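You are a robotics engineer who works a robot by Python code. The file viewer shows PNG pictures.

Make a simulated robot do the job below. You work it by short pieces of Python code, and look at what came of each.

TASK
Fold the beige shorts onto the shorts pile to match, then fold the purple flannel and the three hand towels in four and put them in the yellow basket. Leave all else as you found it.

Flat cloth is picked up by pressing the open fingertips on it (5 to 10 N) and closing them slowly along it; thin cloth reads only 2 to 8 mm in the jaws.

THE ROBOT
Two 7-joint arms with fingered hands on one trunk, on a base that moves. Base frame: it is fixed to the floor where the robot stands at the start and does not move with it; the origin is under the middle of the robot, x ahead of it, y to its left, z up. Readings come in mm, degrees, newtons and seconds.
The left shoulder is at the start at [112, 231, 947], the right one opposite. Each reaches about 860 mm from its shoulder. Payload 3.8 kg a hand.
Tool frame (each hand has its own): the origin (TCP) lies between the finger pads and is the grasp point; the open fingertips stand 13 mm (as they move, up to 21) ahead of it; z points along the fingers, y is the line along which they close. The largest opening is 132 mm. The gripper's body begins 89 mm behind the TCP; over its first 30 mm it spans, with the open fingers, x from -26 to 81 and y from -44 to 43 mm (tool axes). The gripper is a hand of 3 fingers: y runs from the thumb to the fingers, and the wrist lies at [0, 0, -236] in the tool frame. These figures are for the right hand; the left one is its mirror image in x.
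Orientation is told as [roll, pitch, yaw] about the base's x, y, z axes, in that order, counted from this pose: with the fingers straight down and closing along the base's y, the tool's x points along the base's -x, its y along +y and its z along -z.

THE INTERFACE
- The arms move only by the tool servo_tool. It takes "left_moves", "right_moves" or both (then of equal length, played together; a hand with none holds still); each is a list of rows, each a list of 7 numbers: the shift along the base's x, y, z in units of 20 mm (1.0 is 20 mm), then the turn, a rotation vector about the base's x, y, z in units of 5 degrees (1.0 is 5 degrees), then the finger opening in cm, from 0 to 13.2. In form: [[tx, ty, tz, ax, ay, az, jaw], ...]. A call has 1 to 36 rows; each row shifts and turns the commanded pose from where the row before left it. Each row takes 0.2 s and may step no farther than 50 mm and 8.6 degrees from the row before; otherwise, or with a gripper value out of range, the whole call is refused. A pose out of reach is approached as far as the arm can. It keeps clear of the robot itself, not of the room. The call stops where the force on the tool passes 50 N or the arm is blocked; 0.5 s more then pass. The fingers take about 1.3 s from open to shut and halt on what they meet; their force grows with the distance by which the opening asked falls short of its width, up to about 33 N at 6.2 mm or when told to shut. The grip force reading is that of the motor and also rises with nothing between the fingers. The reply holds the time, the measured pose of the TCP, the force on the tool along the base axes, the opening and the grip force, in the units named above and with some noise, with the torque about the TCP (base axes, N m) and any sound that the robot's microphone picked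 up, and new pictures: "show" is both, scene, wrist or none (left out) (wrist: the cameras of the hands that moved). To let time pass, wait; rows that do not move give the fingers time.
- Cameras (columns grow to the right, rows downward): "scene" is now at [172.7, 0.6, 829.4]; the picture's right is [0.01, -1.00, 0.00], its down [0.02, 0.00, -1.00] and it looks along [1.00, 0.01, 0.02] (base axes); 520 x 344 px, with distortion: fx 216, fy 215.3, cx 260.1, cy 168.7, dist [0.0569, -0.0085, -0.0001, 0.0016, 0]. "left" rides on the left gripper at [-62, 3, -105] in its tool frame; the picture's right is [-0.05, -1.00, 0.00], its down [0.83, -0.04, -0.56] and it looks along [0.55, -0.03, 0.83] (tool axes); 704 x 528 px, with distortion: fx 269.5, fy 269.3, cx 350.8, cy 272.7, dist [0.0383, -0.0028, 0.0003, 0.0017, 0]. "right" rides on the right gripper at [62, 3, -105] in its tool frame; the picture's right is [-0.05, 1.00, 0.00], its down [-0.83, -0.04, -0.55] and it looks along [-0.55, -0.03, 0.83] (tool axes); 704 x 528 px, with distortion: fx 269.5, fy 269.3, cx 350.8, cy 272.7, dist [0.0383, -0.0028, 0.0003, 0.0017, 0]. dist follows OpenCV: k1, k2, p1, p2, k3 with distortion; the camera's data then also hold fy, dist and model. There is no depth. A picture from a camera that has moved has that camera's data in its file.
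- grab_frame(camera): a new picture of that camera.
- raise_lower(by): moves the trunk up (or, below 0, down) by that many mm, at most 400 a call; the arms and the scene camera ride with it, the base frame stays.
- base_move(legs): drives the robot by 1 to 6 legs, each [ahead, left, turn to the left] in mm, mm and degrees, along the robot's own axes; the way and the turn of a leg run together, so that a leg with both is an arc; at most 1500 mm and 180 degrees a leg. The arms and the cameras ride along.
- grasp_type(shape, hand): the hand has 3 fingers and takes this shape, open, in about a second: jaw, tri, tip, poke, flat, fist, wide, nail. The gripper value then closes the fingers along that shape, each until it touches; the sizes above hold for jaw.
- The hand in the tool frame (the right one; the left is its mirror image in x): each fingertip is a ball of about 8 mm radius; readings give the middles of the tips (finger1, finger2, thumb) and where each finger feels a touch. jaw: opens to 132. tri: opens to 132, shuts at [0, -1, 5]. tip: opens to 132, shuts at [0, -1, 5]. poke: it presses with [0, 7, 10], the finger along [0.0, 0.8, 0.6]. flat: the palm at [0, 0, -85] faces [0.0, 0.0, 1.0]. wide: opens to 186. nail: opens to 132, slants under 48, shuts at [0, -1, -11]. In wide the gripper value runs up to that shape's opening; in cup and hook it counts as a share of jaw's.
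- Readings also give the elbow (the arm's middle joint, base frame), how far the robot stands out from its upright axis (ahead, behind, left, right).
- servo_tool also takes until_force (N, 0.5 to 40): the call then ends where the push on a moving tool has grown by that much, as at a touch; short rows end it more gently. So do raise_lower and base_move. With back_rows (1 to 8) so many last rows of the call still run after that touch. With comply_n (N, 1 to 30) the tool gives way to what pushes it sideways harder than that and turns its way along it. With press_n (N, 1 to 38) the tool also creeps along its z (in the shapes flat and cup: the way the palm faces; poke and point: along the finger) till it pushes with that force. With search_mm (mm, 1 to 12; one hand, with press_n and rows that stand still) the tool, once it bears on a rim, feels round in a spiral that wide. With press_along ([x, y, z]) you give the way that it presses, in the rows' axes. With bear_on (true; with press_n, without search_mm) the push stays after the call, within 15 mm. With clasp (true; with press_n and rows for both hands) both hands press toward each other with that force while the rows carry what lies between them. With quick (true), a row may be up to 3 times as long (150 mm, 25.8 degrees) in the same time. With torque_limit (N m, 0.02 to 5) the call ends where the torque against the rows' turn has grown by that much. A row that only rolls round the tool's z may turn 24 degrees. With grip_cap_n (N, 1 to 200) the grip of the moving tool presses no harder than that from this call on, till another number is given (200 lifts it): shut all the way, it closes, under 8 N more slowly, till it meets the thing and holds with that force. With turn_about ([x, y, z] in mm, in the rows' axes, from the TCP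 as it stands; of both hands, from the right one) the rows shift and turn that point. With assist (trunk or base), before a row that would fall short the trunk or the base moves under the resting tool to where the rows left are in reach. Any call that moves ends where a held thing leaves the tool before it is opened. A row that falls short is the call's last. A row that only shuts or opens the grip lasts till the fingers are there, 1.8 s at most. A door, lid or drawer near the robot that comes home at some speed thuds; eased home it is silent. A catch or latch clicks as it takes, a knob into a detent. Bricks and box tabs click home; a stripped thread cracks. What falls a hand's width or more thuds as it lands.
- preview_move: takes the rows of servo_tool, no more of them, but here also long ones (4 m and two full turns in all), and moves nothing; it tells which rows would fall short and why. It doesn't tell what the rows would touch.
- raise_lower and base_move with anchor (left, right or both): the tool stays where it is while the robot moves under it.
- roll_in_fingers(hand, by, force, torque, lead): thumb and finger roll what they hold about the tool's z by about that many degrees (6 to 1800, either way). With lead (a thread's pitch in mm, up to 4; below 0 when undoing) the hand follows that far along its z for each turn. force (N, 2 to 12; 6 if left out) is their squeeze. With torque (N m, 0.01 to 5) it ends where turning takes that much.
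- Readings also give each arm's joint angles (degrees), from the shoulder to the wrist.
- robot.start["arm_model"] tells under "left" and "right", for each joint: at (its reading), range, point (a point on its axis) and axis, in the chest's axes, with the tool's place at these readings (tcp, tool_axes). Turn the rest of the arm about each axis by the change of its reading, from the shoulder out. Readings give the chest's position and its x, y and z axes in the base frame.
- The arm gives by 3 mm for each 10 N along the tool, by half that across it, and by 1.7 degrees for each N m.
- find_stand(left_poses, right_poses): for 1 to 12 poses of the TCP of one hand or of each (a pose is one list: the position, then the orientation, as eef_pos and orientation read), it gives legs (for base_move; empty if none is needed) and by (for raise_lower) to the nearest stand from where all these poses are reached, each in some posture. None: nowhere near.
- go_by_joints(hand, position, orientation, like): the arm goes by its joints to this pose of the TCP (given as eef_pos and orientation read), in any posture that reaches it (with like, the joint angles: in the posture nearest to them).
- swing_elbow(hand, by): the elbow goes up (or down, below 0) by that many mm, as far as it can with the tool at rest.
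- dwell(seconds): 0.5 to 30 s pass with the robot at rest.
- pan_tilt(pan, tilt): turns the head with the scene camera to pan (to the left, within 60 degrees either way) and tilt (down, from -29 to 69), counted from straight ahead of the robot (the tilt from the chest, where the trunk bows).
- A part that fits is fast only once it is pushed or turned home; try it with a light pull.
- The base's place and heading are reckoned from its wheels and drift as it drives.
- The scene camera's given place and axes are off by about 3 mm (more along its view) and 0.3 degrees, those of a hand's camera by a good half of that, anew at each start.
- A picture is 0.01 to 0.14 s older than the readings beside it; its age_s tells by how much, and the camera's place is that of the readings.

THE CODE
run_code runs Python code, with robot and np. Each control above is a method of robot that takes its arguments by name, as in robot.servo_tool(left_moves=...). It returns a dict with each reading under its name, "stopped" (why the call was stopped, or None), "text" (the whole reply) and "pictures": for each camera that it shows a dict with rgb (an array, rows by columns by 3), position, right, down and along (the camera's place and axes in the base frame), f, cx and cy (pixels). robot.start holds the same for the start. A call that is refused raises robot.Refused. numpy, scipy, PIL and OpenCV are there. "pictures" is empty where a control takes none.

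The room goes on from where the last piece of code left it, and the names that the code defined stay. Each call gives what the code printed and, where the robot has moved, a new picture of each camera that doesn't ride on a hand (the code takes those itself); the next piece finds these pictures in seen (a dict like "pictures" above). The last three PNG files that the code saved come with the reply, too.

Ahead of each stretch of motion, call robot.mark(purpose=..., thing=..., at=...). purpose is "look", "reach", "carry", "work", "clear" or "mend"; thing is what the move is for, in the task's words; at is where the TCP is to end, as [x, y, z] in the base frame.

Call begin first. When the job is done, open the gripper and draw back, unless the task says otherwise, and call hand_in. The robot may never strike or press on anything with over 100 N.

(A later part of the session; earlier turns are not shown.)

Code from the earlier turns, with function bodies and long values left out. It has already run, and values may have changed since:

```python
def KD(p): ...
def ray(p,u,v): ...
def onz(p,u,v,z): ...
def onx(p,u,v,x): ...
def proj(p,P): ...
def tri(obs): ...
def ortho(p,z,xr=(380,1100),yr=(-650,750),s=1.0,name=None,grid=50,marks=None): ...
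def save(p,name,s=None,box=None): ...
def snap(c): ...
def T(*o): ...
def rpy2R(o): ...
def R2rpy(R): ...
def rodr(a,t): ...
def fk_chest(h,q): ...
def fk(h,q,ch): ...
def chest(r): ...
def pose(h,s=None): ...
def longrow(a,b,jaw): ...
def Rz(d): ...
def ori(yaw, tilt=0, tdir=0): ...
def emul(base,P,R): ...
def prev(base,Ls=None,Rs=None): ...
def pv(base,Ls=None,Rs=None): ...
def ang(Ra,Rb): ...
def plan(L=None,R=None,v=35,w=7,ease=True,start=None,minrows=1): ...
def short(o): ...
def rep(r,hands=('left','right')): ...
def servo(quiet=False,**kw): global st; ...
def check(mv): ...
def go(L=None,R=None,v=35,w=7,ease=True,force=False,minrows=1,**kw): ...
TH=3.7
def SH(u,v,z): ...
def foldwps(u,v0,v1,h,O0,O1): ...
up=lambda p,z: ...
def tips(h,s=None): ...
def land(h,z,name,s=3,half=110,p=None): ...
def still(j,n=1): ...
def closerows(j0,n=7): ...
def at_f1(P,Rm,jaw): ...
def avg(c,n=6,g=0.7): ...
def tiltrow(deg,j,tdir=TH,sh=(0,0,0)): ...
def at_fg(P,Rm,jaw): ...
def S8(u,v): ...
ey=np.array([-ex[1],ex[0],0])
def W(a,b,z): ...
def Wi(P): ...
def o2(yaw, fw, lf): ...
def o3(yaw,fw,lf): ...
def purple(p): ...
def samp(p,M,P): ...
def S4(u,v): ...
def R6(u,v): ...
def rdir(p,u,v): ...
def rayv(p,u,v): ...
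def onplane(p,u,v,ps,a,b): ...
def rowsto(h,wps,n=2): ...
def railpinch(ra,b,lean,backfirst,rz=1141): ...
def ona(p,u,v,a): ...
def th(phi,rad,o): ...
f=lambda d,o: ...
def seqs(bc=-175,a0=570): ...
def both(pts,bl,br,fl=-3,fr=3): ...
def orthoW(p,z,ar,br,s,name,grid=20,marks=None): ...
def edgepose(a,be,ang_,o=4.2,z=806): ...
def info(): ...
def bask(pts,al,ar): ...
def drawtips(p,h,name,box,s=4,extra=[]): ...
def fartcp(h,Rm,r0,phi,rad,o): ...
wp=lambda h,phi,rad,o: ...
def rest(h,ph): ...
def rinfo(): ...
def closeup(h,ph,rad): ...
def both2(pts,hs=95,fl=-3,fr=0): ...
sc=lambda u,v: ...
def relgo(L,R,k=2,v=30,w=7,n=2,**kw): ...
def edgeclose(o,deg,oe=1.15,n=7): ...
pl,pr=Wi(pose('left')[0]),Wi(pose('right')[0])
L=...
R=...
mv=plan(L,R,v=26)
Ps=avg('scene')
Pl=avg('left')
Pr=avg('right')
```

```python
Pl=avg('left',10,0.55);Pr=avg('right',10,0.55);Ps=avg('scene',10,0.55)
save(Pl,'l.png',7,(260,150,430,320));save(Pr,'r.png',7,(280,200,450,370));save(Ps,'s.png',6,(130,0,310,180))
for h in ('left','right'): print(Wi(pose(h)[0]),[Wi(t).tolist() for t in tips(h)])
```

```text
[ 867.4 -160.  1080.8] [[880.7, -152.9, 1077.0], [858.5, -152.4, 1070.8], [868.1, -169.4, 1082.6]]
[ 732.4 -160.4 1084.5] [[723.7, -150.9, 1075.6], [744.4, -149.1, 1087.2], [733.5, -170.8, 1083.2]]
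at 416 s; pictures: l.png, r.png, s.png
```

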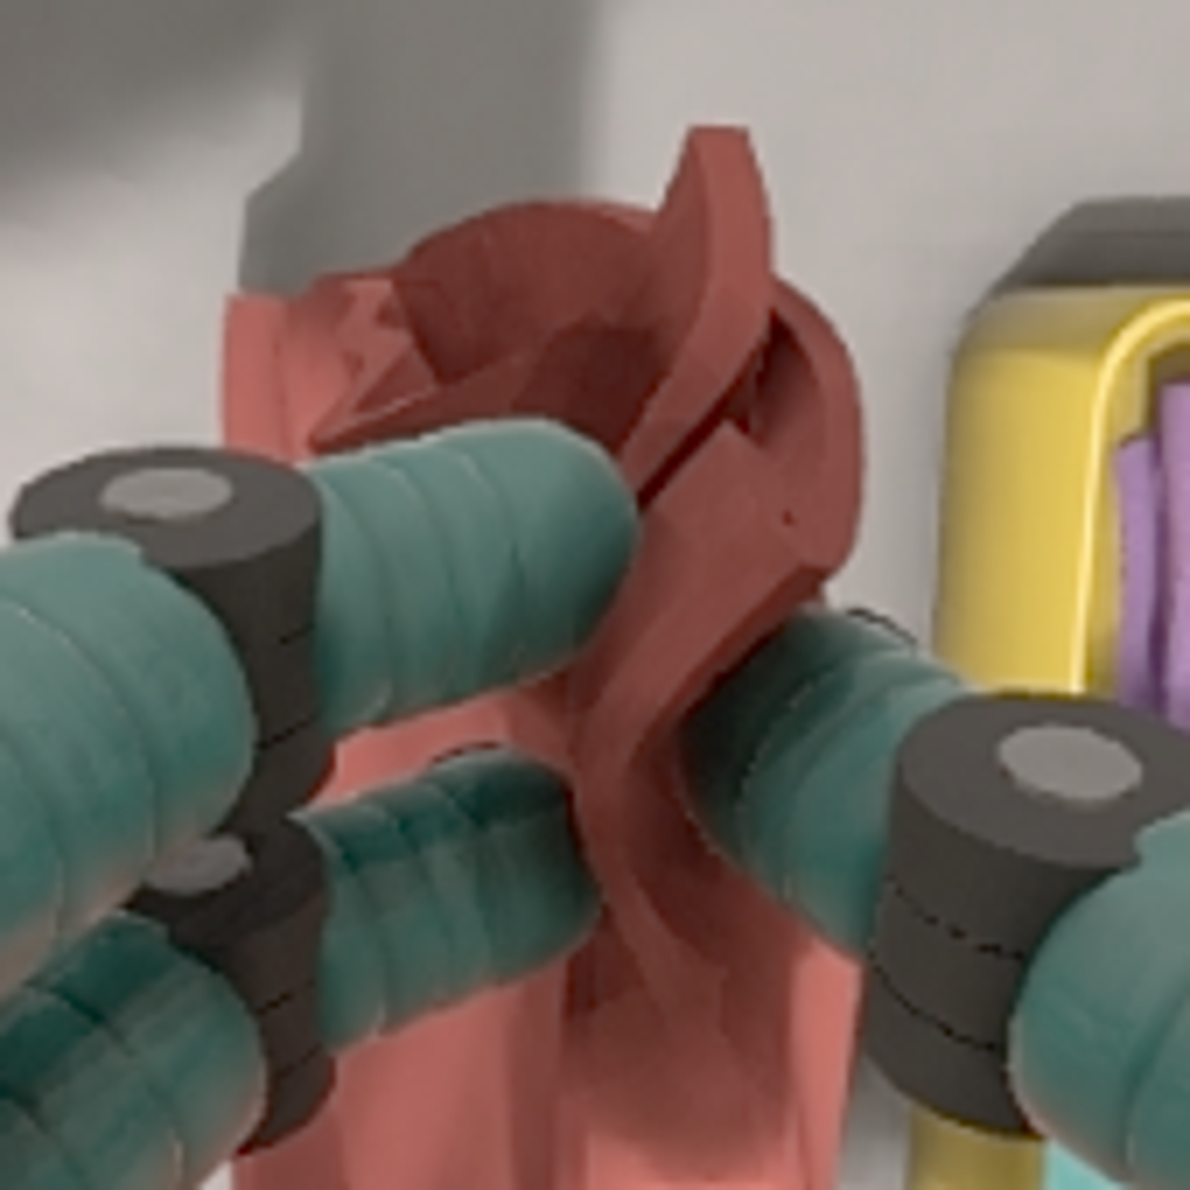

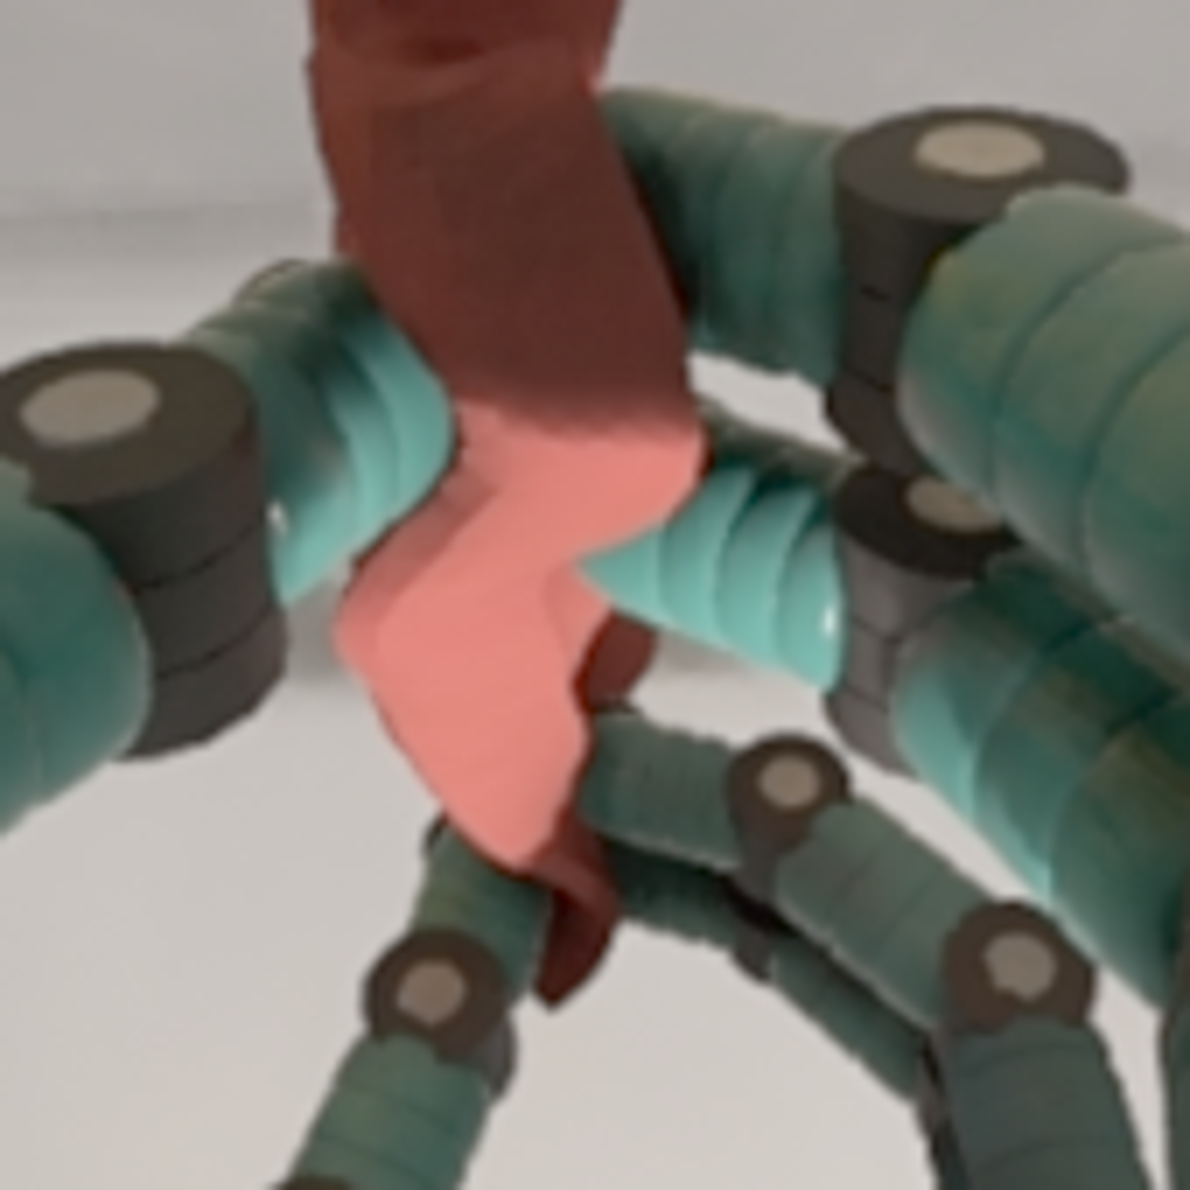

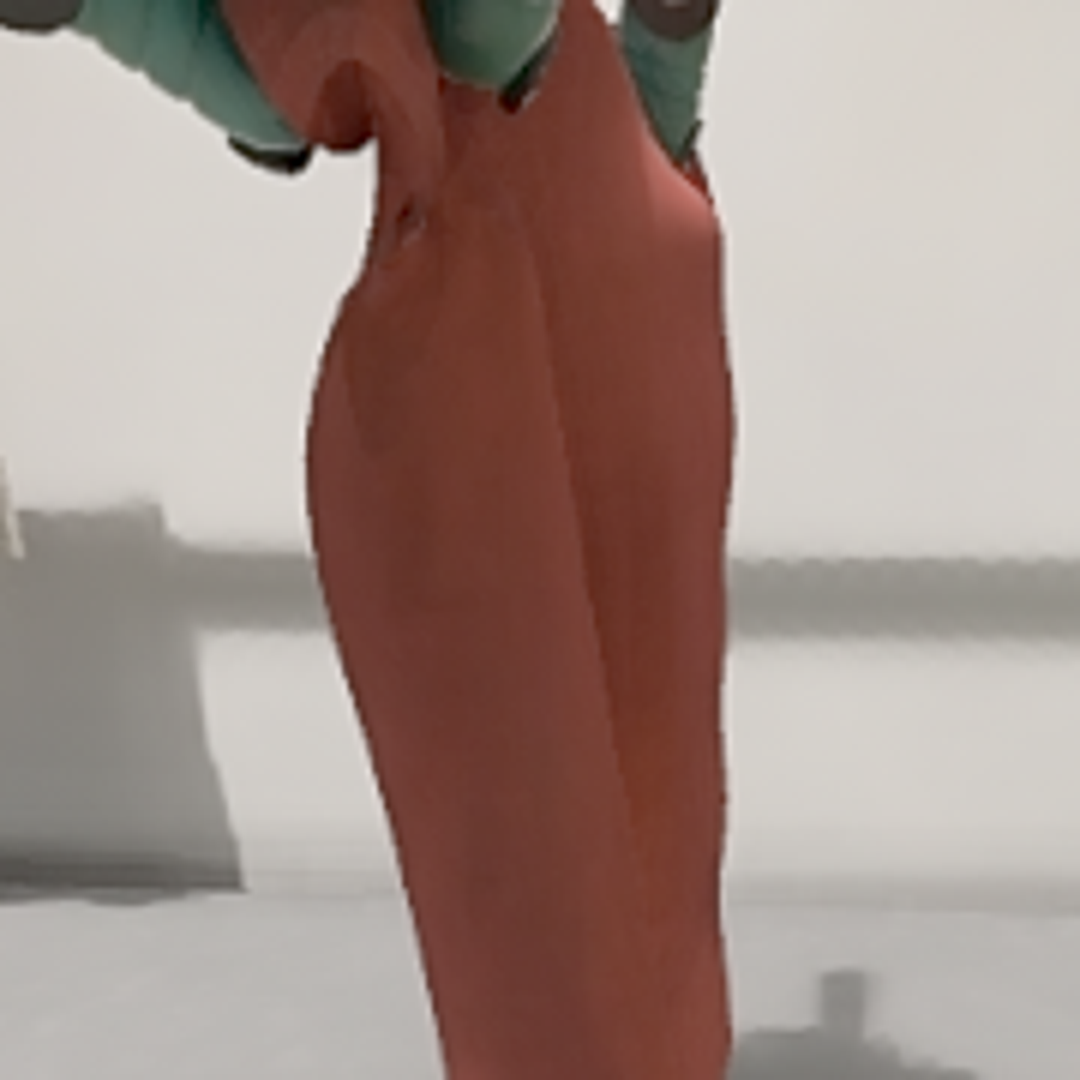

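```python
robot.mark(purpose='carry',thing='red hand towel',at=[float(x) for x in W(711,-298,1081)])
st=robot.base_move(legs=[[-156,-138,0]]);rep(st)
st=robot.pan_tilt(pan=-8,tilt=42)
print([l for l in st['text'].split('\n') if l.startswith('robot x')])
for h in ('left','right'): print(Wi(pose(h)[0]))
Ps=avg('scene');Pl=avg('left');Pr=avg('right')
save(Ps,'s.png',2.6);orthoW(Pl,854,(480,920),(-600,-260),2.6,'l.png');orthoW(Ps,854,(480,920),(-600,-260),2.6,'r.png')
```

```text
t 418.8 stopped: None
  left [731.5, -248.5, 1082.1] [-18.2, -15.7, 6.2] F [-2.0, -0.2, -0.2] open 9.2 grip 13.3 q [95, 56, -62, 102, -88, 78, -21]
  right [597.2, -258.9, 1083.7] [-0.4, -31.5, 3.3] F [2.2, 0.2, -1.2] open 12.9 grip 13.4 q [114, 27, -71, 116, 79, -99, 23]
['robot x, y, heading: [233.6, -345.2, 4.0]']
[ 713.5 -295.6 1082.2]
[ 579.4 -297.4 1083.6]
at 421 s; pictures: scene, s.png, l.png, r.png
```

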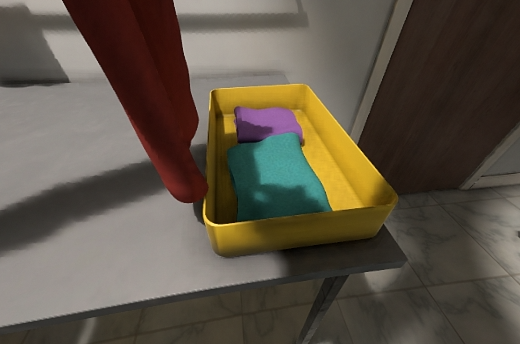

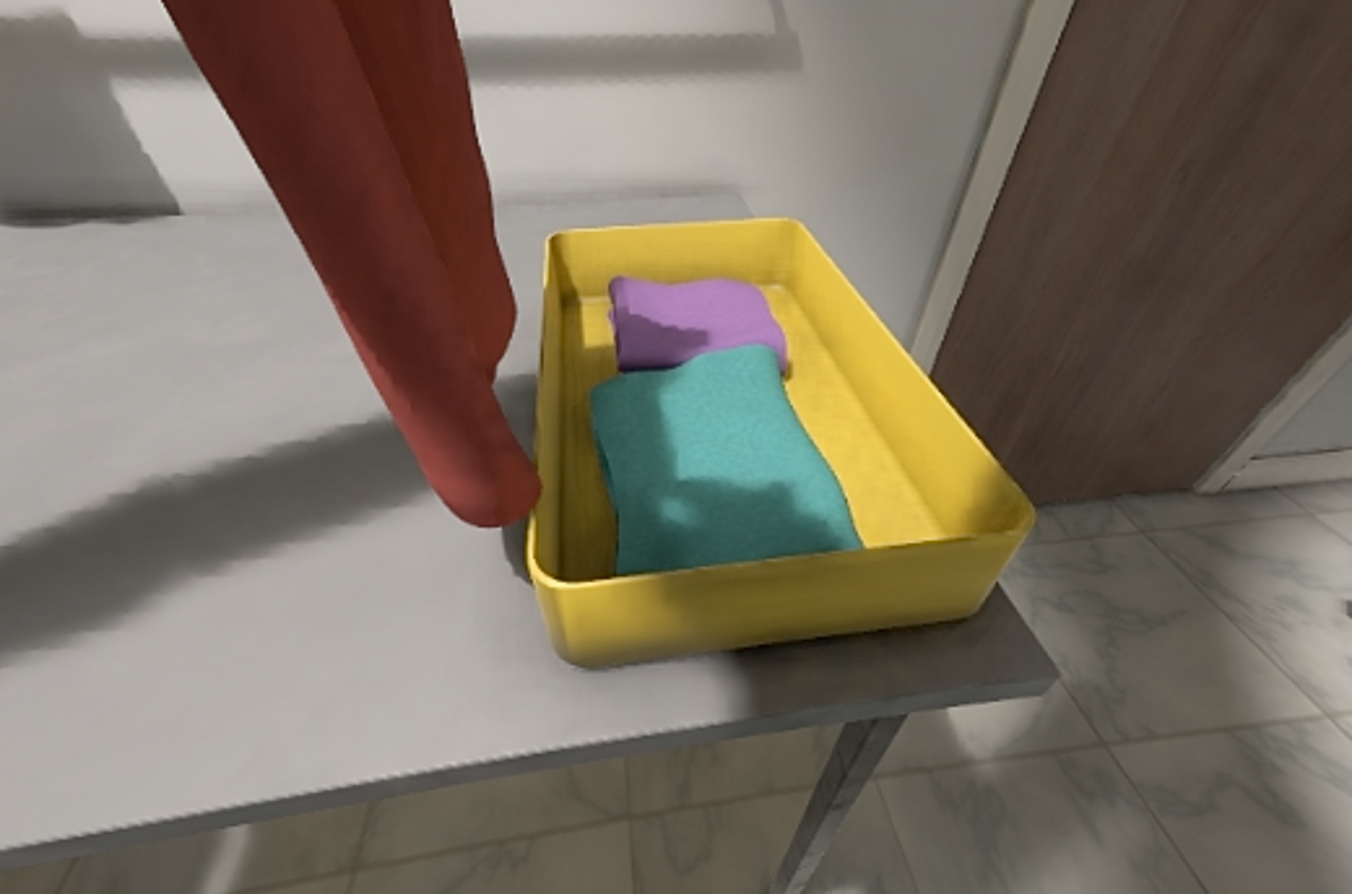

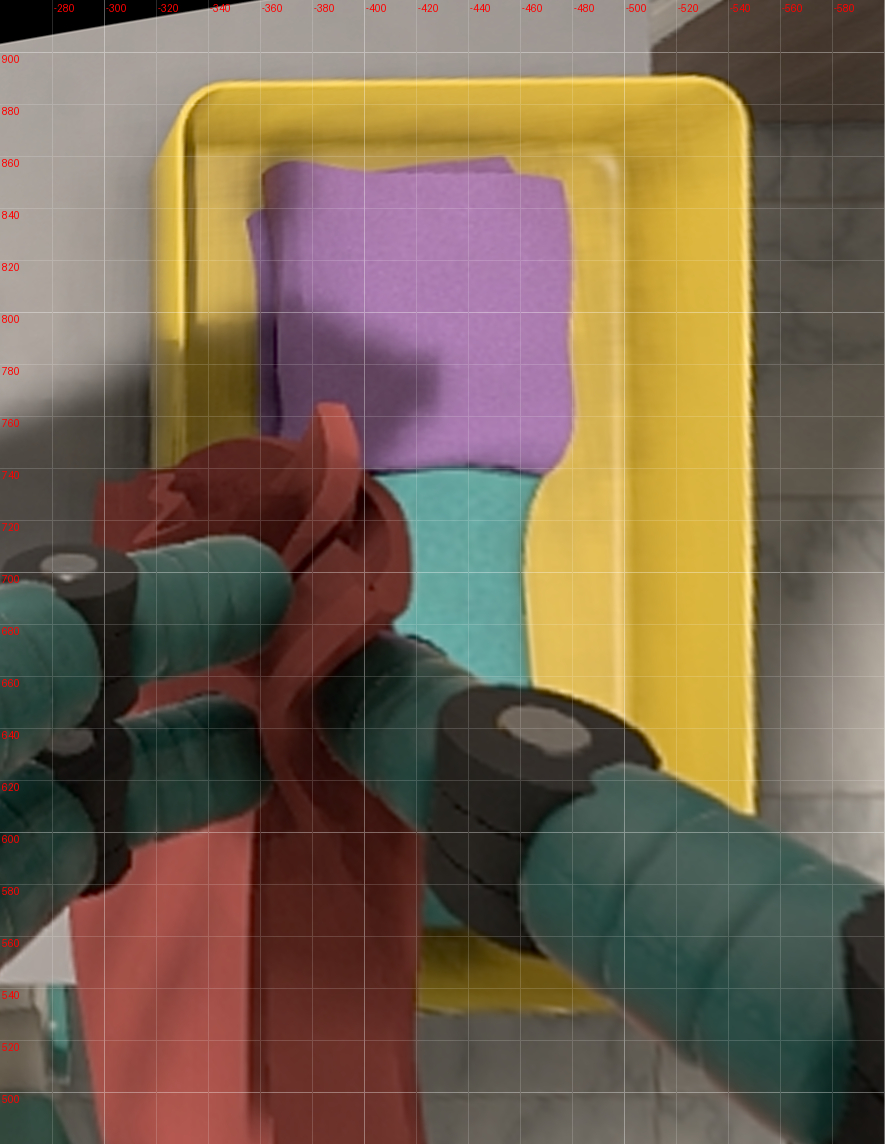

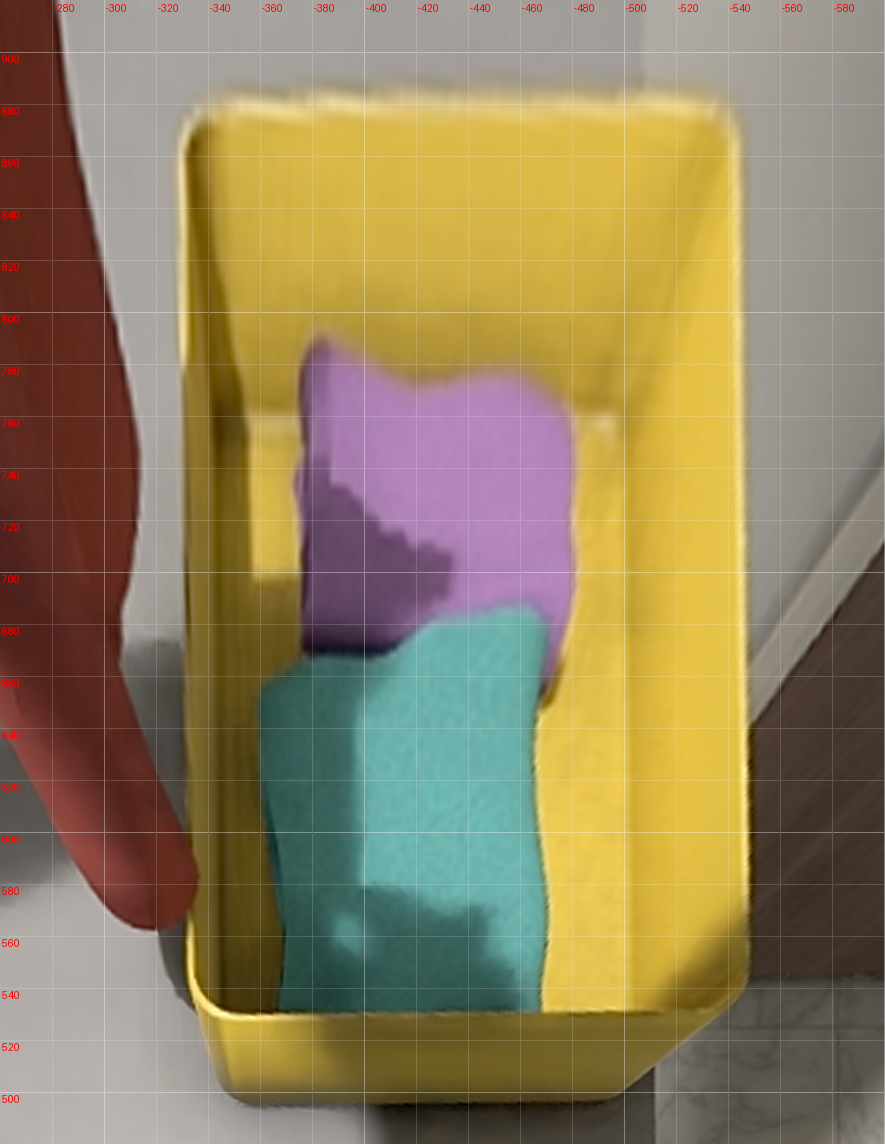

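```python
L,R=bask([(-305,1050,14,-14,28,0),(-360,1038,12,-12,24,-2),(-420,1005,8,-8,16,-4),(-470,962,4,-8,9,-5),(-498,922,1,-8,5,-7),(-506,904,0,-8,4,-8)],707.5,574.5)
robot.mark(purpose='work',thing='red hand towel',at=[float(x) for x in L[-1][0]])
go(L,R,v=20)
Ps=avg('scene');Pl=avg('left');Pr=avg('right')
save(Ps,'s.png',2.6);save(Pl,'l.png',2);save(Pr,'r.png',2)
```

```text
t 424.7 stopped: None
  left [739.8, -459.7, 904.6] [-8.3, -0.1, 3.8] F [0.3, 0.2, -0.3] open 9.0 grip 13.0 q [96, 6, -74, 51, -91, 79, -27]
  right [605.9, -468.6, 905.1] [-8.3, -4.0, 3.9] F [-0.3, 0.8, -1.0] open 12.4 grip 12.8 q [87, 54, -80, 124, 80, -89, -1]
  > left joints allow a turn about the tool's z of: [140.0, -200.0]
  > right joints allow a turn about the tool's z of: [180.0, -170.0]
at 425 s; pictures: scene, s.png, l.png, r.png
```

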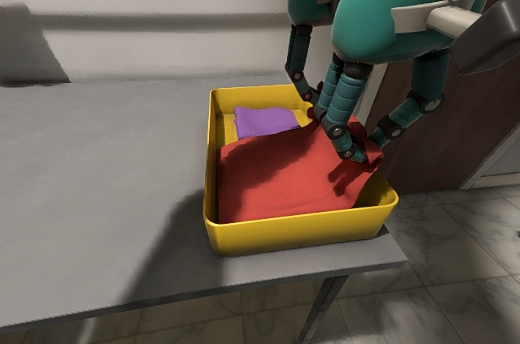

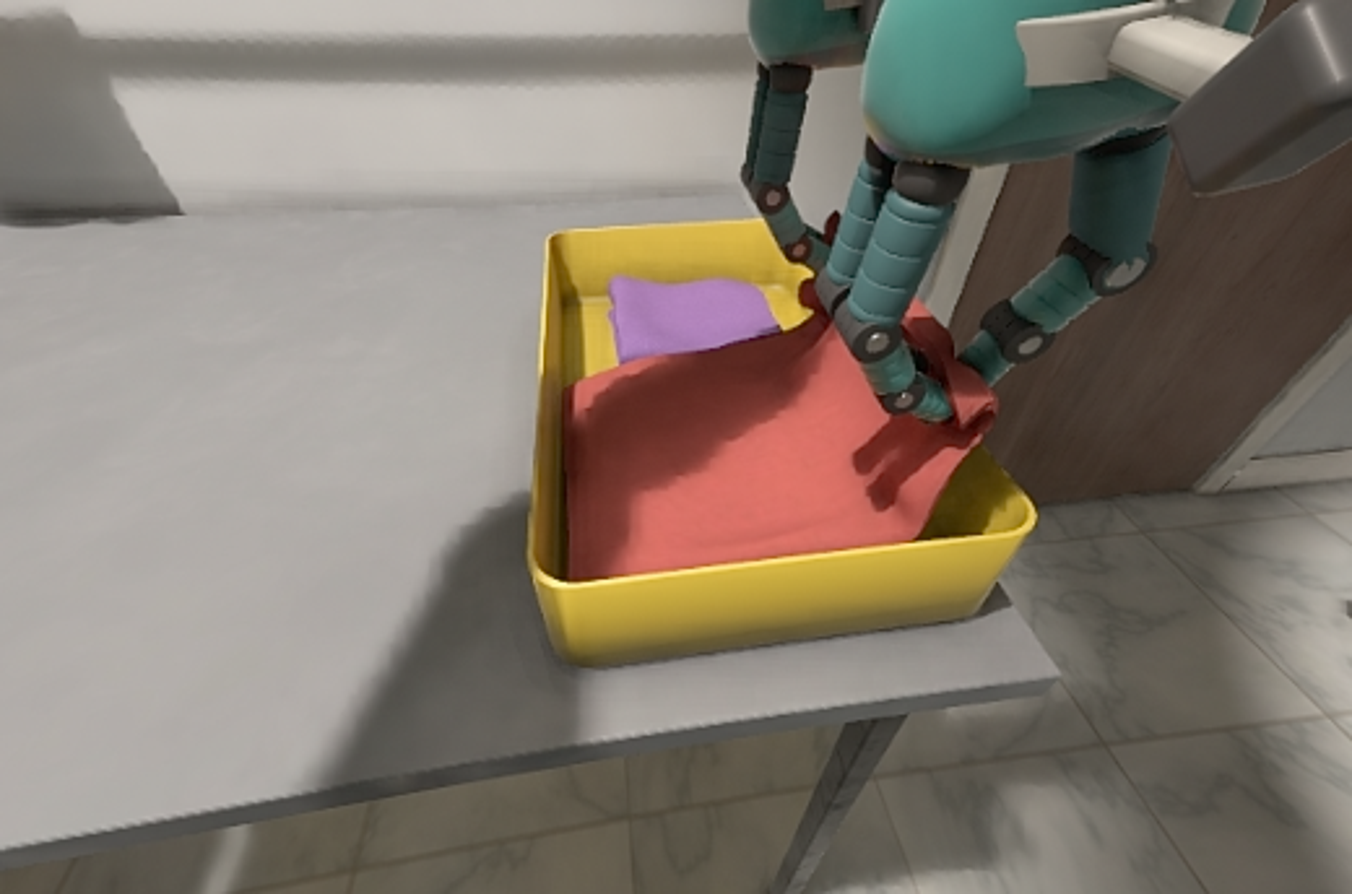

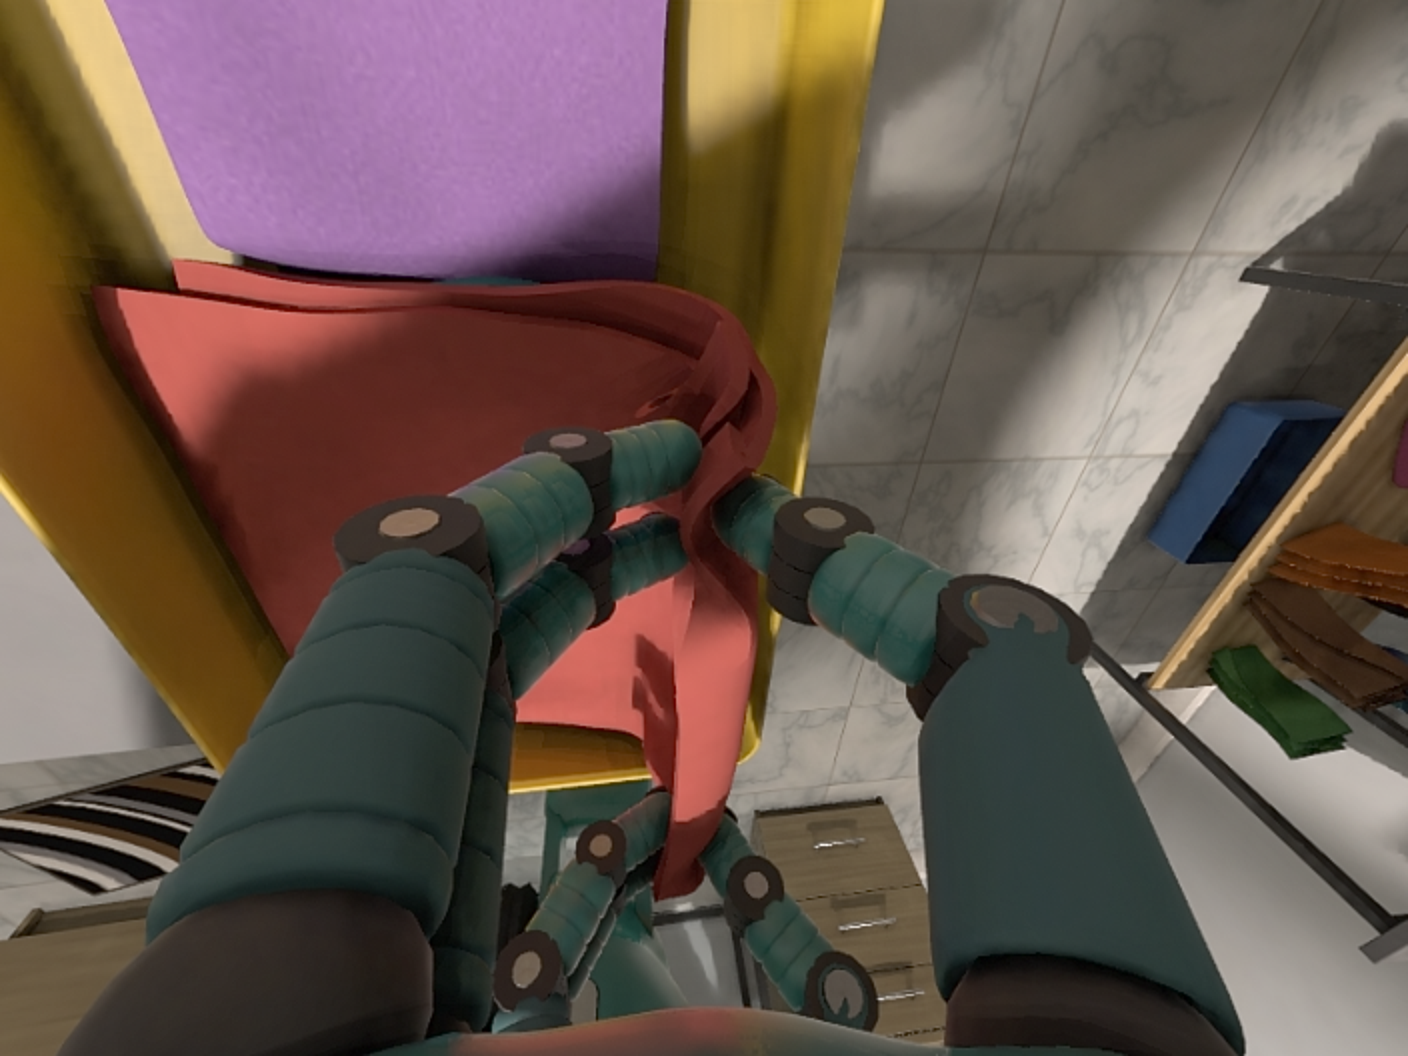

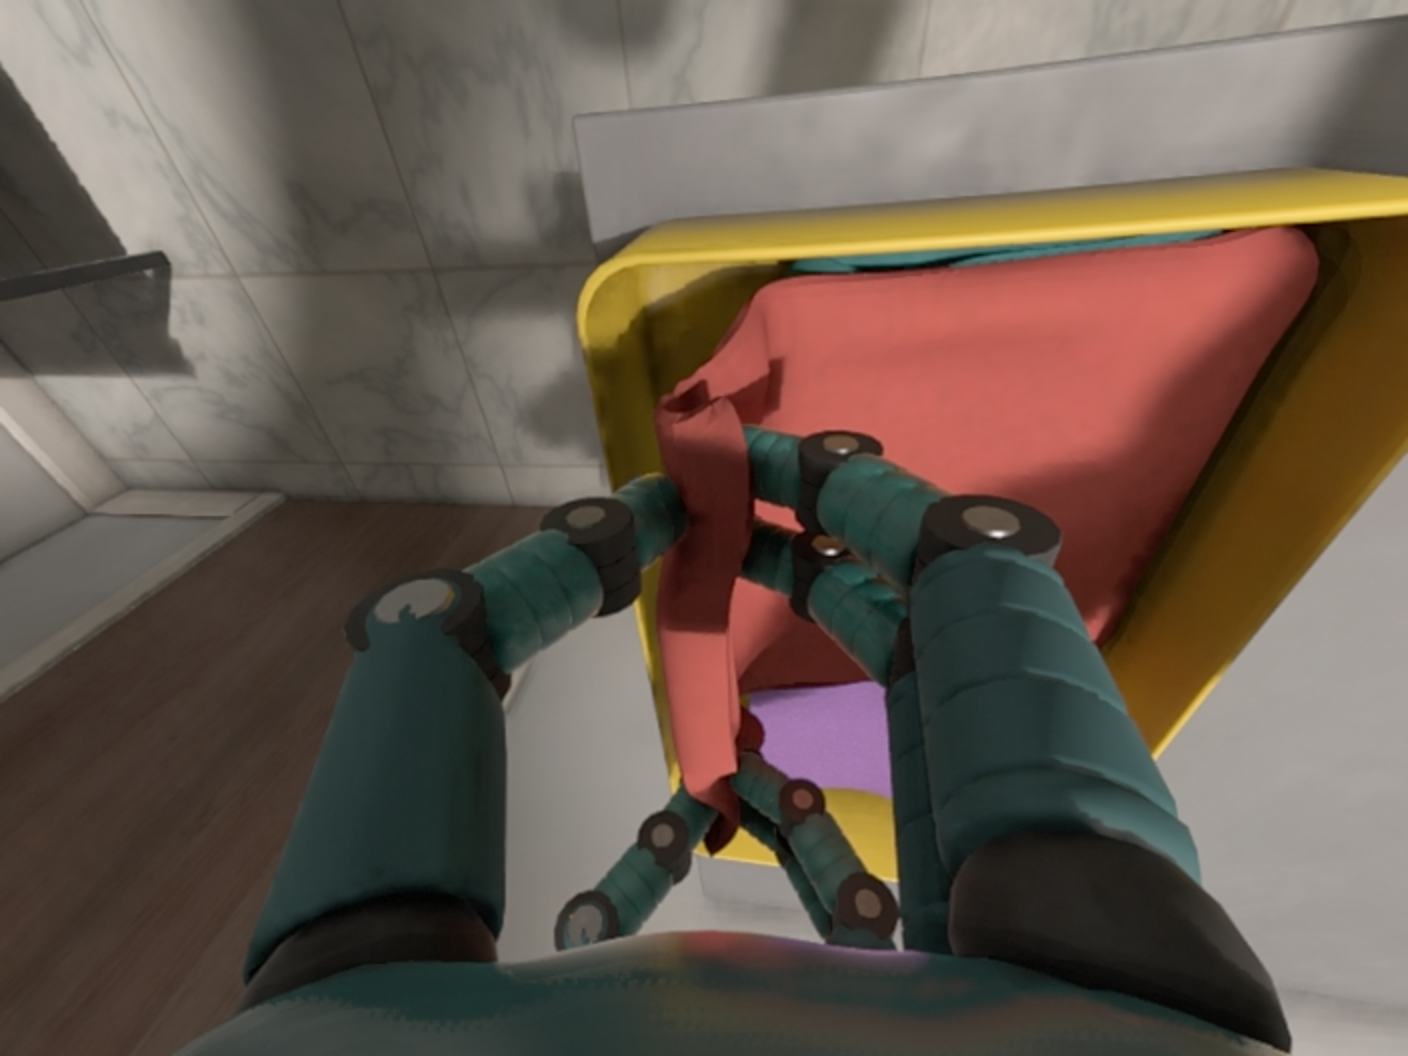

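```python
for z in (800,808,816):
    print(z,'L upper corner',Wi(onz(Pl,96/2,288/2,z)),'L lower corner',Wi(onz(Pl,173/2,262/2,z)),'R corner',Wi(onz(Pr,1310/2,245/2,z)),'R edge',Wi(onz(Pr,1200/2,470/2,z)))
X,e=tri([(Ps,568/2.6,387/2.6),(Pl,96/2,288/2)]);print(Wi(X),e)
orthoW(Pl,808,(500,800),(-560,-300),3.6,'l.png');orthoW(Pr,808,(500,800),(-560,-300),3.6,'r.png');save(Ps,'s.png',7,(190,100,400,240))
```

```text
800 L upper corner [ 731.2 -336.   800. ] L lower corner [ 739.5 -359.2  800. ] R corner [ 549.1 -342.2  800. ] R edge [ 622.9 -335.9  800. ]
808 L upper corner [ 732.7 -341.9  808. ] L lower corner [ 740.7 -364.2  808. ] R corner [ 547.5 -347.9  808. ] R edge [ 618.4 -341.8  808. ]
816 L upper corner [ 734.2 -347.7  816. ] L lower corner [ 741.9 -369.2  816. ] R corner [ 545.8 -353.6  816. ] R edge [ 613.8 -347.7  816. ]
[ 731.1 -339.1  801.3] [1.  4.7]
at 425 s; pictures: l.png, r.png, s.png
```

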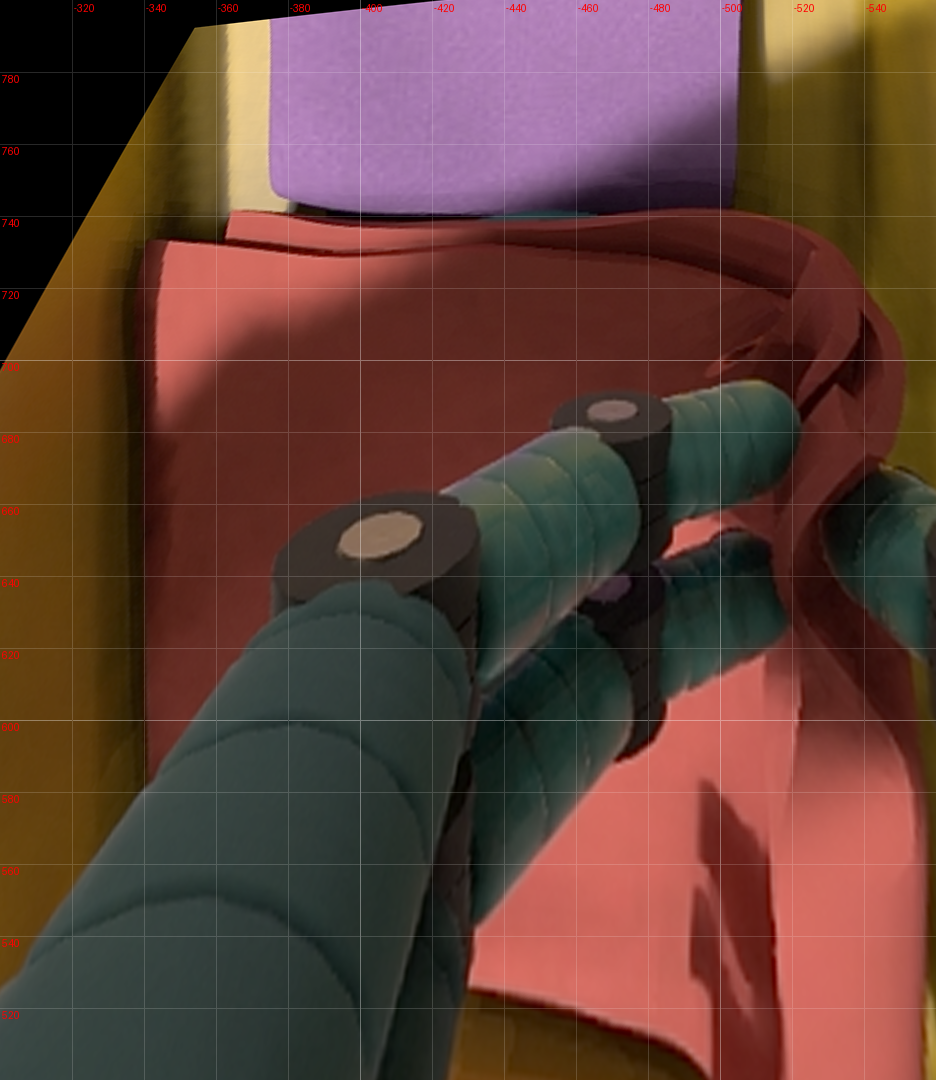

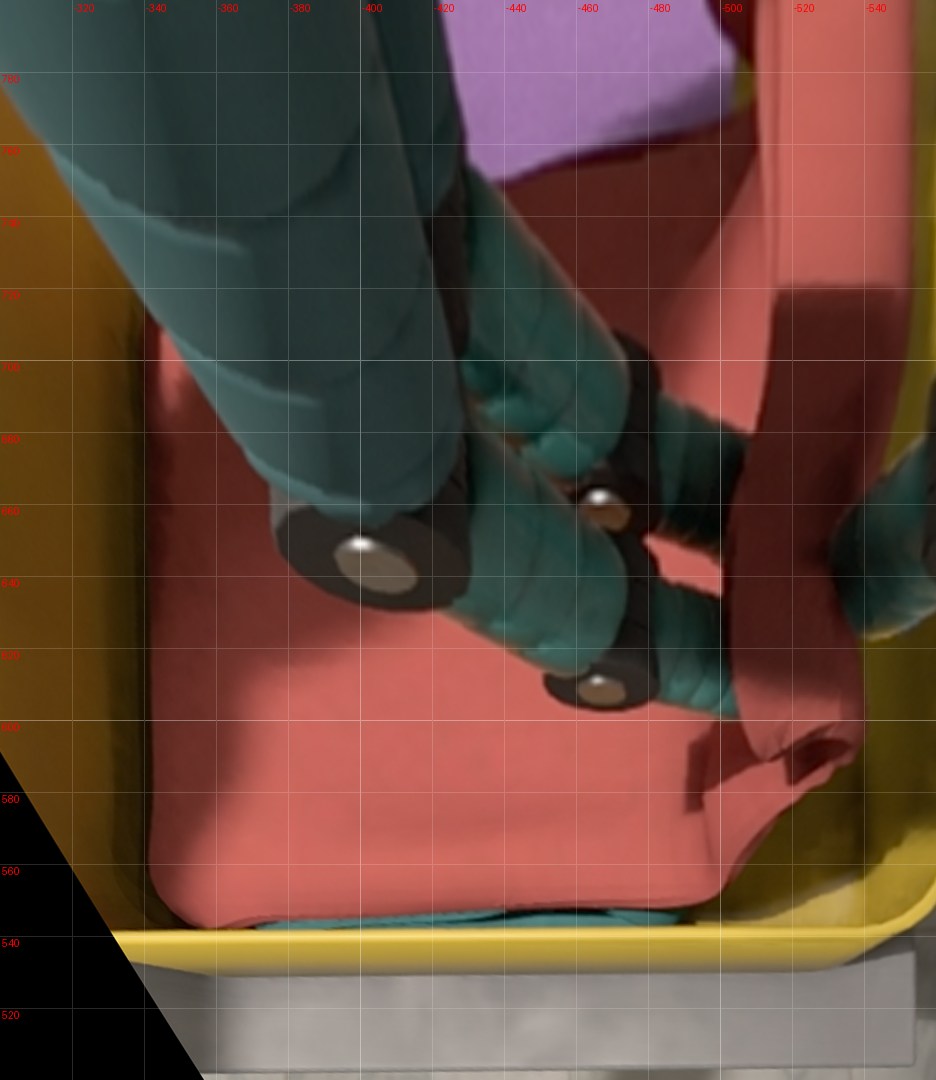

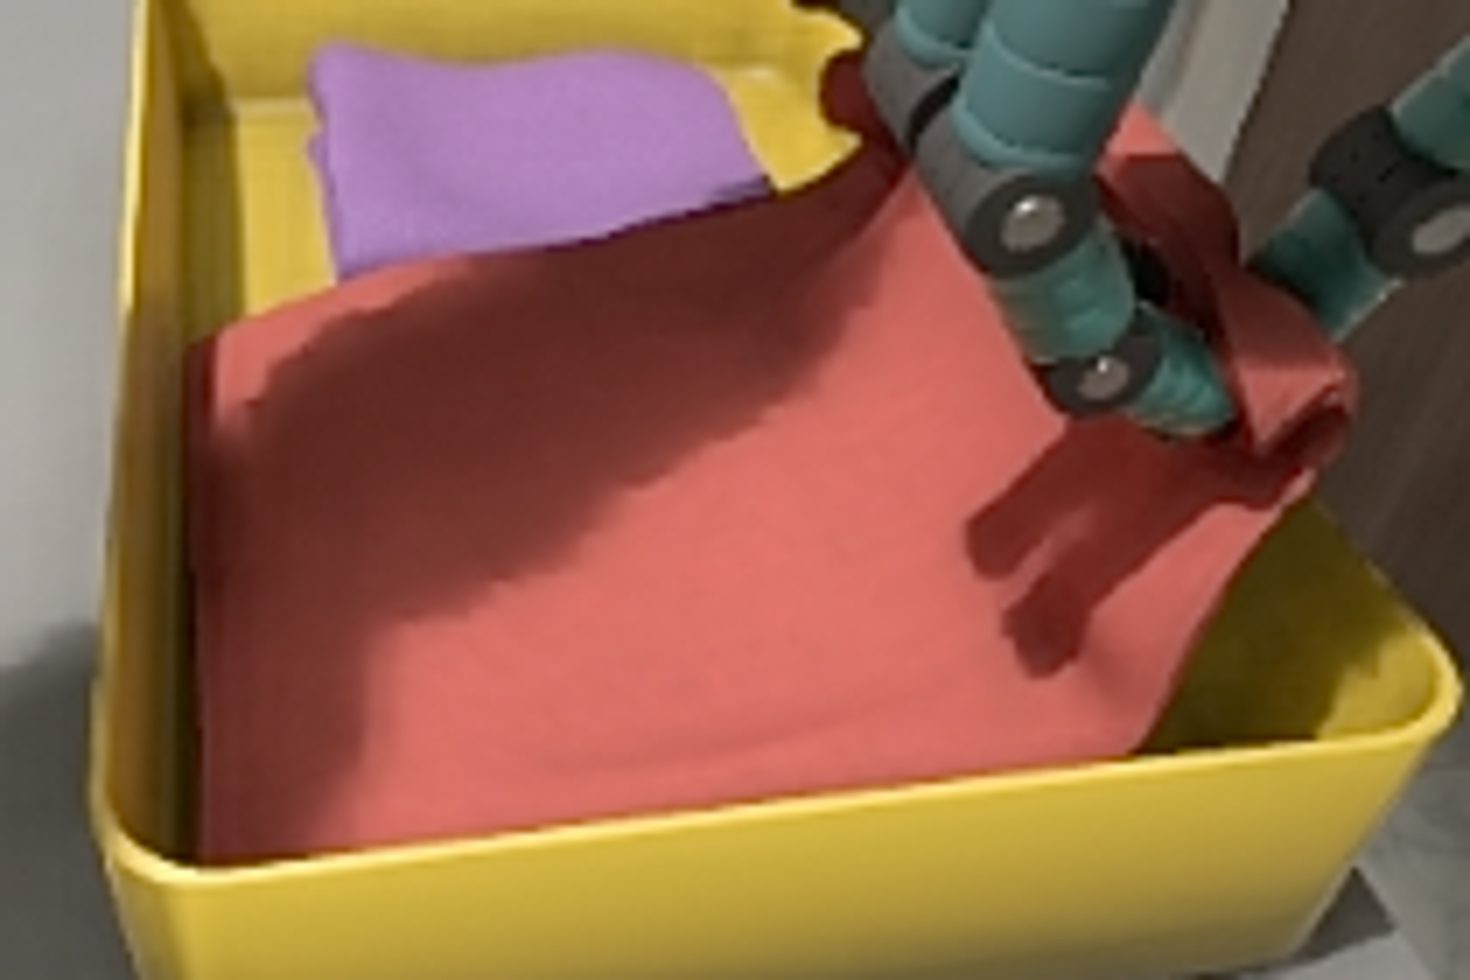

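```python
p,Rm=pose('right')
for nm,s_,r_ in (('distal',(903,398),(840,445)),('mid',(876,342),(990,522)),('th distal',(1030,345),(587,517)),('th mid',(1128,272),(412,600))):
    X,e=tri([(Ps,s_[0]/2.6,s_[1]/2.6),(Pr,r_[0]/2,r_[1]/2)]);print(nm,Wi(X),(Rm.T@(X-p)).round(1),e)
for lf in (0,5,10,15):
    L,R=bask([(-470,896,0,-5+lf*.2,3,-5+lf*.2),(-422,874,0,-2+lf*.6,3,-2+lf*.6),(-376,846,0,lf,2,lf)],707.5,574.5)
    print(lf,check(plan(L,R,v=20))[:150])
```

```text
distal [ 554.3 -478.2  912.3] [ 19.4  27.  -12.6] [0.6 1.7]
mid [ 551.8 -460.3  939.6] [ 20.   40.8 -42.3] [0.5 1.6]
th distal [ 561.4 -524.1  926.7] [ 11.5 -20.4 -19.8] [1.5 3.7]
th mid [ 555.5 -539.   956.1] [ 15.4 -39.4 -47.1] [2.1 5.9]
0 every row is in reach
5 every row is in reach
10 every row is in reach
15 every row is in reach
at 425 s; pictures: scene
```

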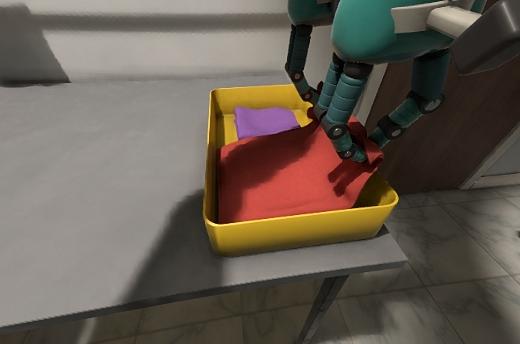

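```python
L,R=bask([(-470,902,0,-4,3,-4),(-425,882,0,2,3,2),(-393,857,0,8,2,8),(-377,844,0,11,2,11)],707.5,574.5)
robot.mark(purpose='work',thing='red hand towel',at=[float(x) for x in L[-1][0]])
go(L,R,v=16)
Ps=avg('scene');Pl=avg('left');Pr=avg('right')
save(Ps,'s.png',6,(170,70,410,250));save(Pl,'l.png',2);save(Pr,'r.png',2)
```

```text
t 427.6 stopped: None
  left [730.6, -331.9, 843.5] [11.2, 0.2, 3.9] F [0.0, -0.8, -0.4] open 9.0 grip 13.0 q [93, 14, -85, 60, -95, 87, -25]
  right [598.0, -339.3, 845.3] [11.2, -2.1, 3.6] F [0.0, -0.1, 0.2] open 12.3 grip 12.4 q [78, 41, -78, 114, 72, -73, 0]
  > left joints allow a turn about the tool's z of: [140.0, -200.0]
  > right joints allow a turn about the tool's z of: [200.0, -180.0]
at 428 s; pictures: scene, s.png, l.png, r.png
```

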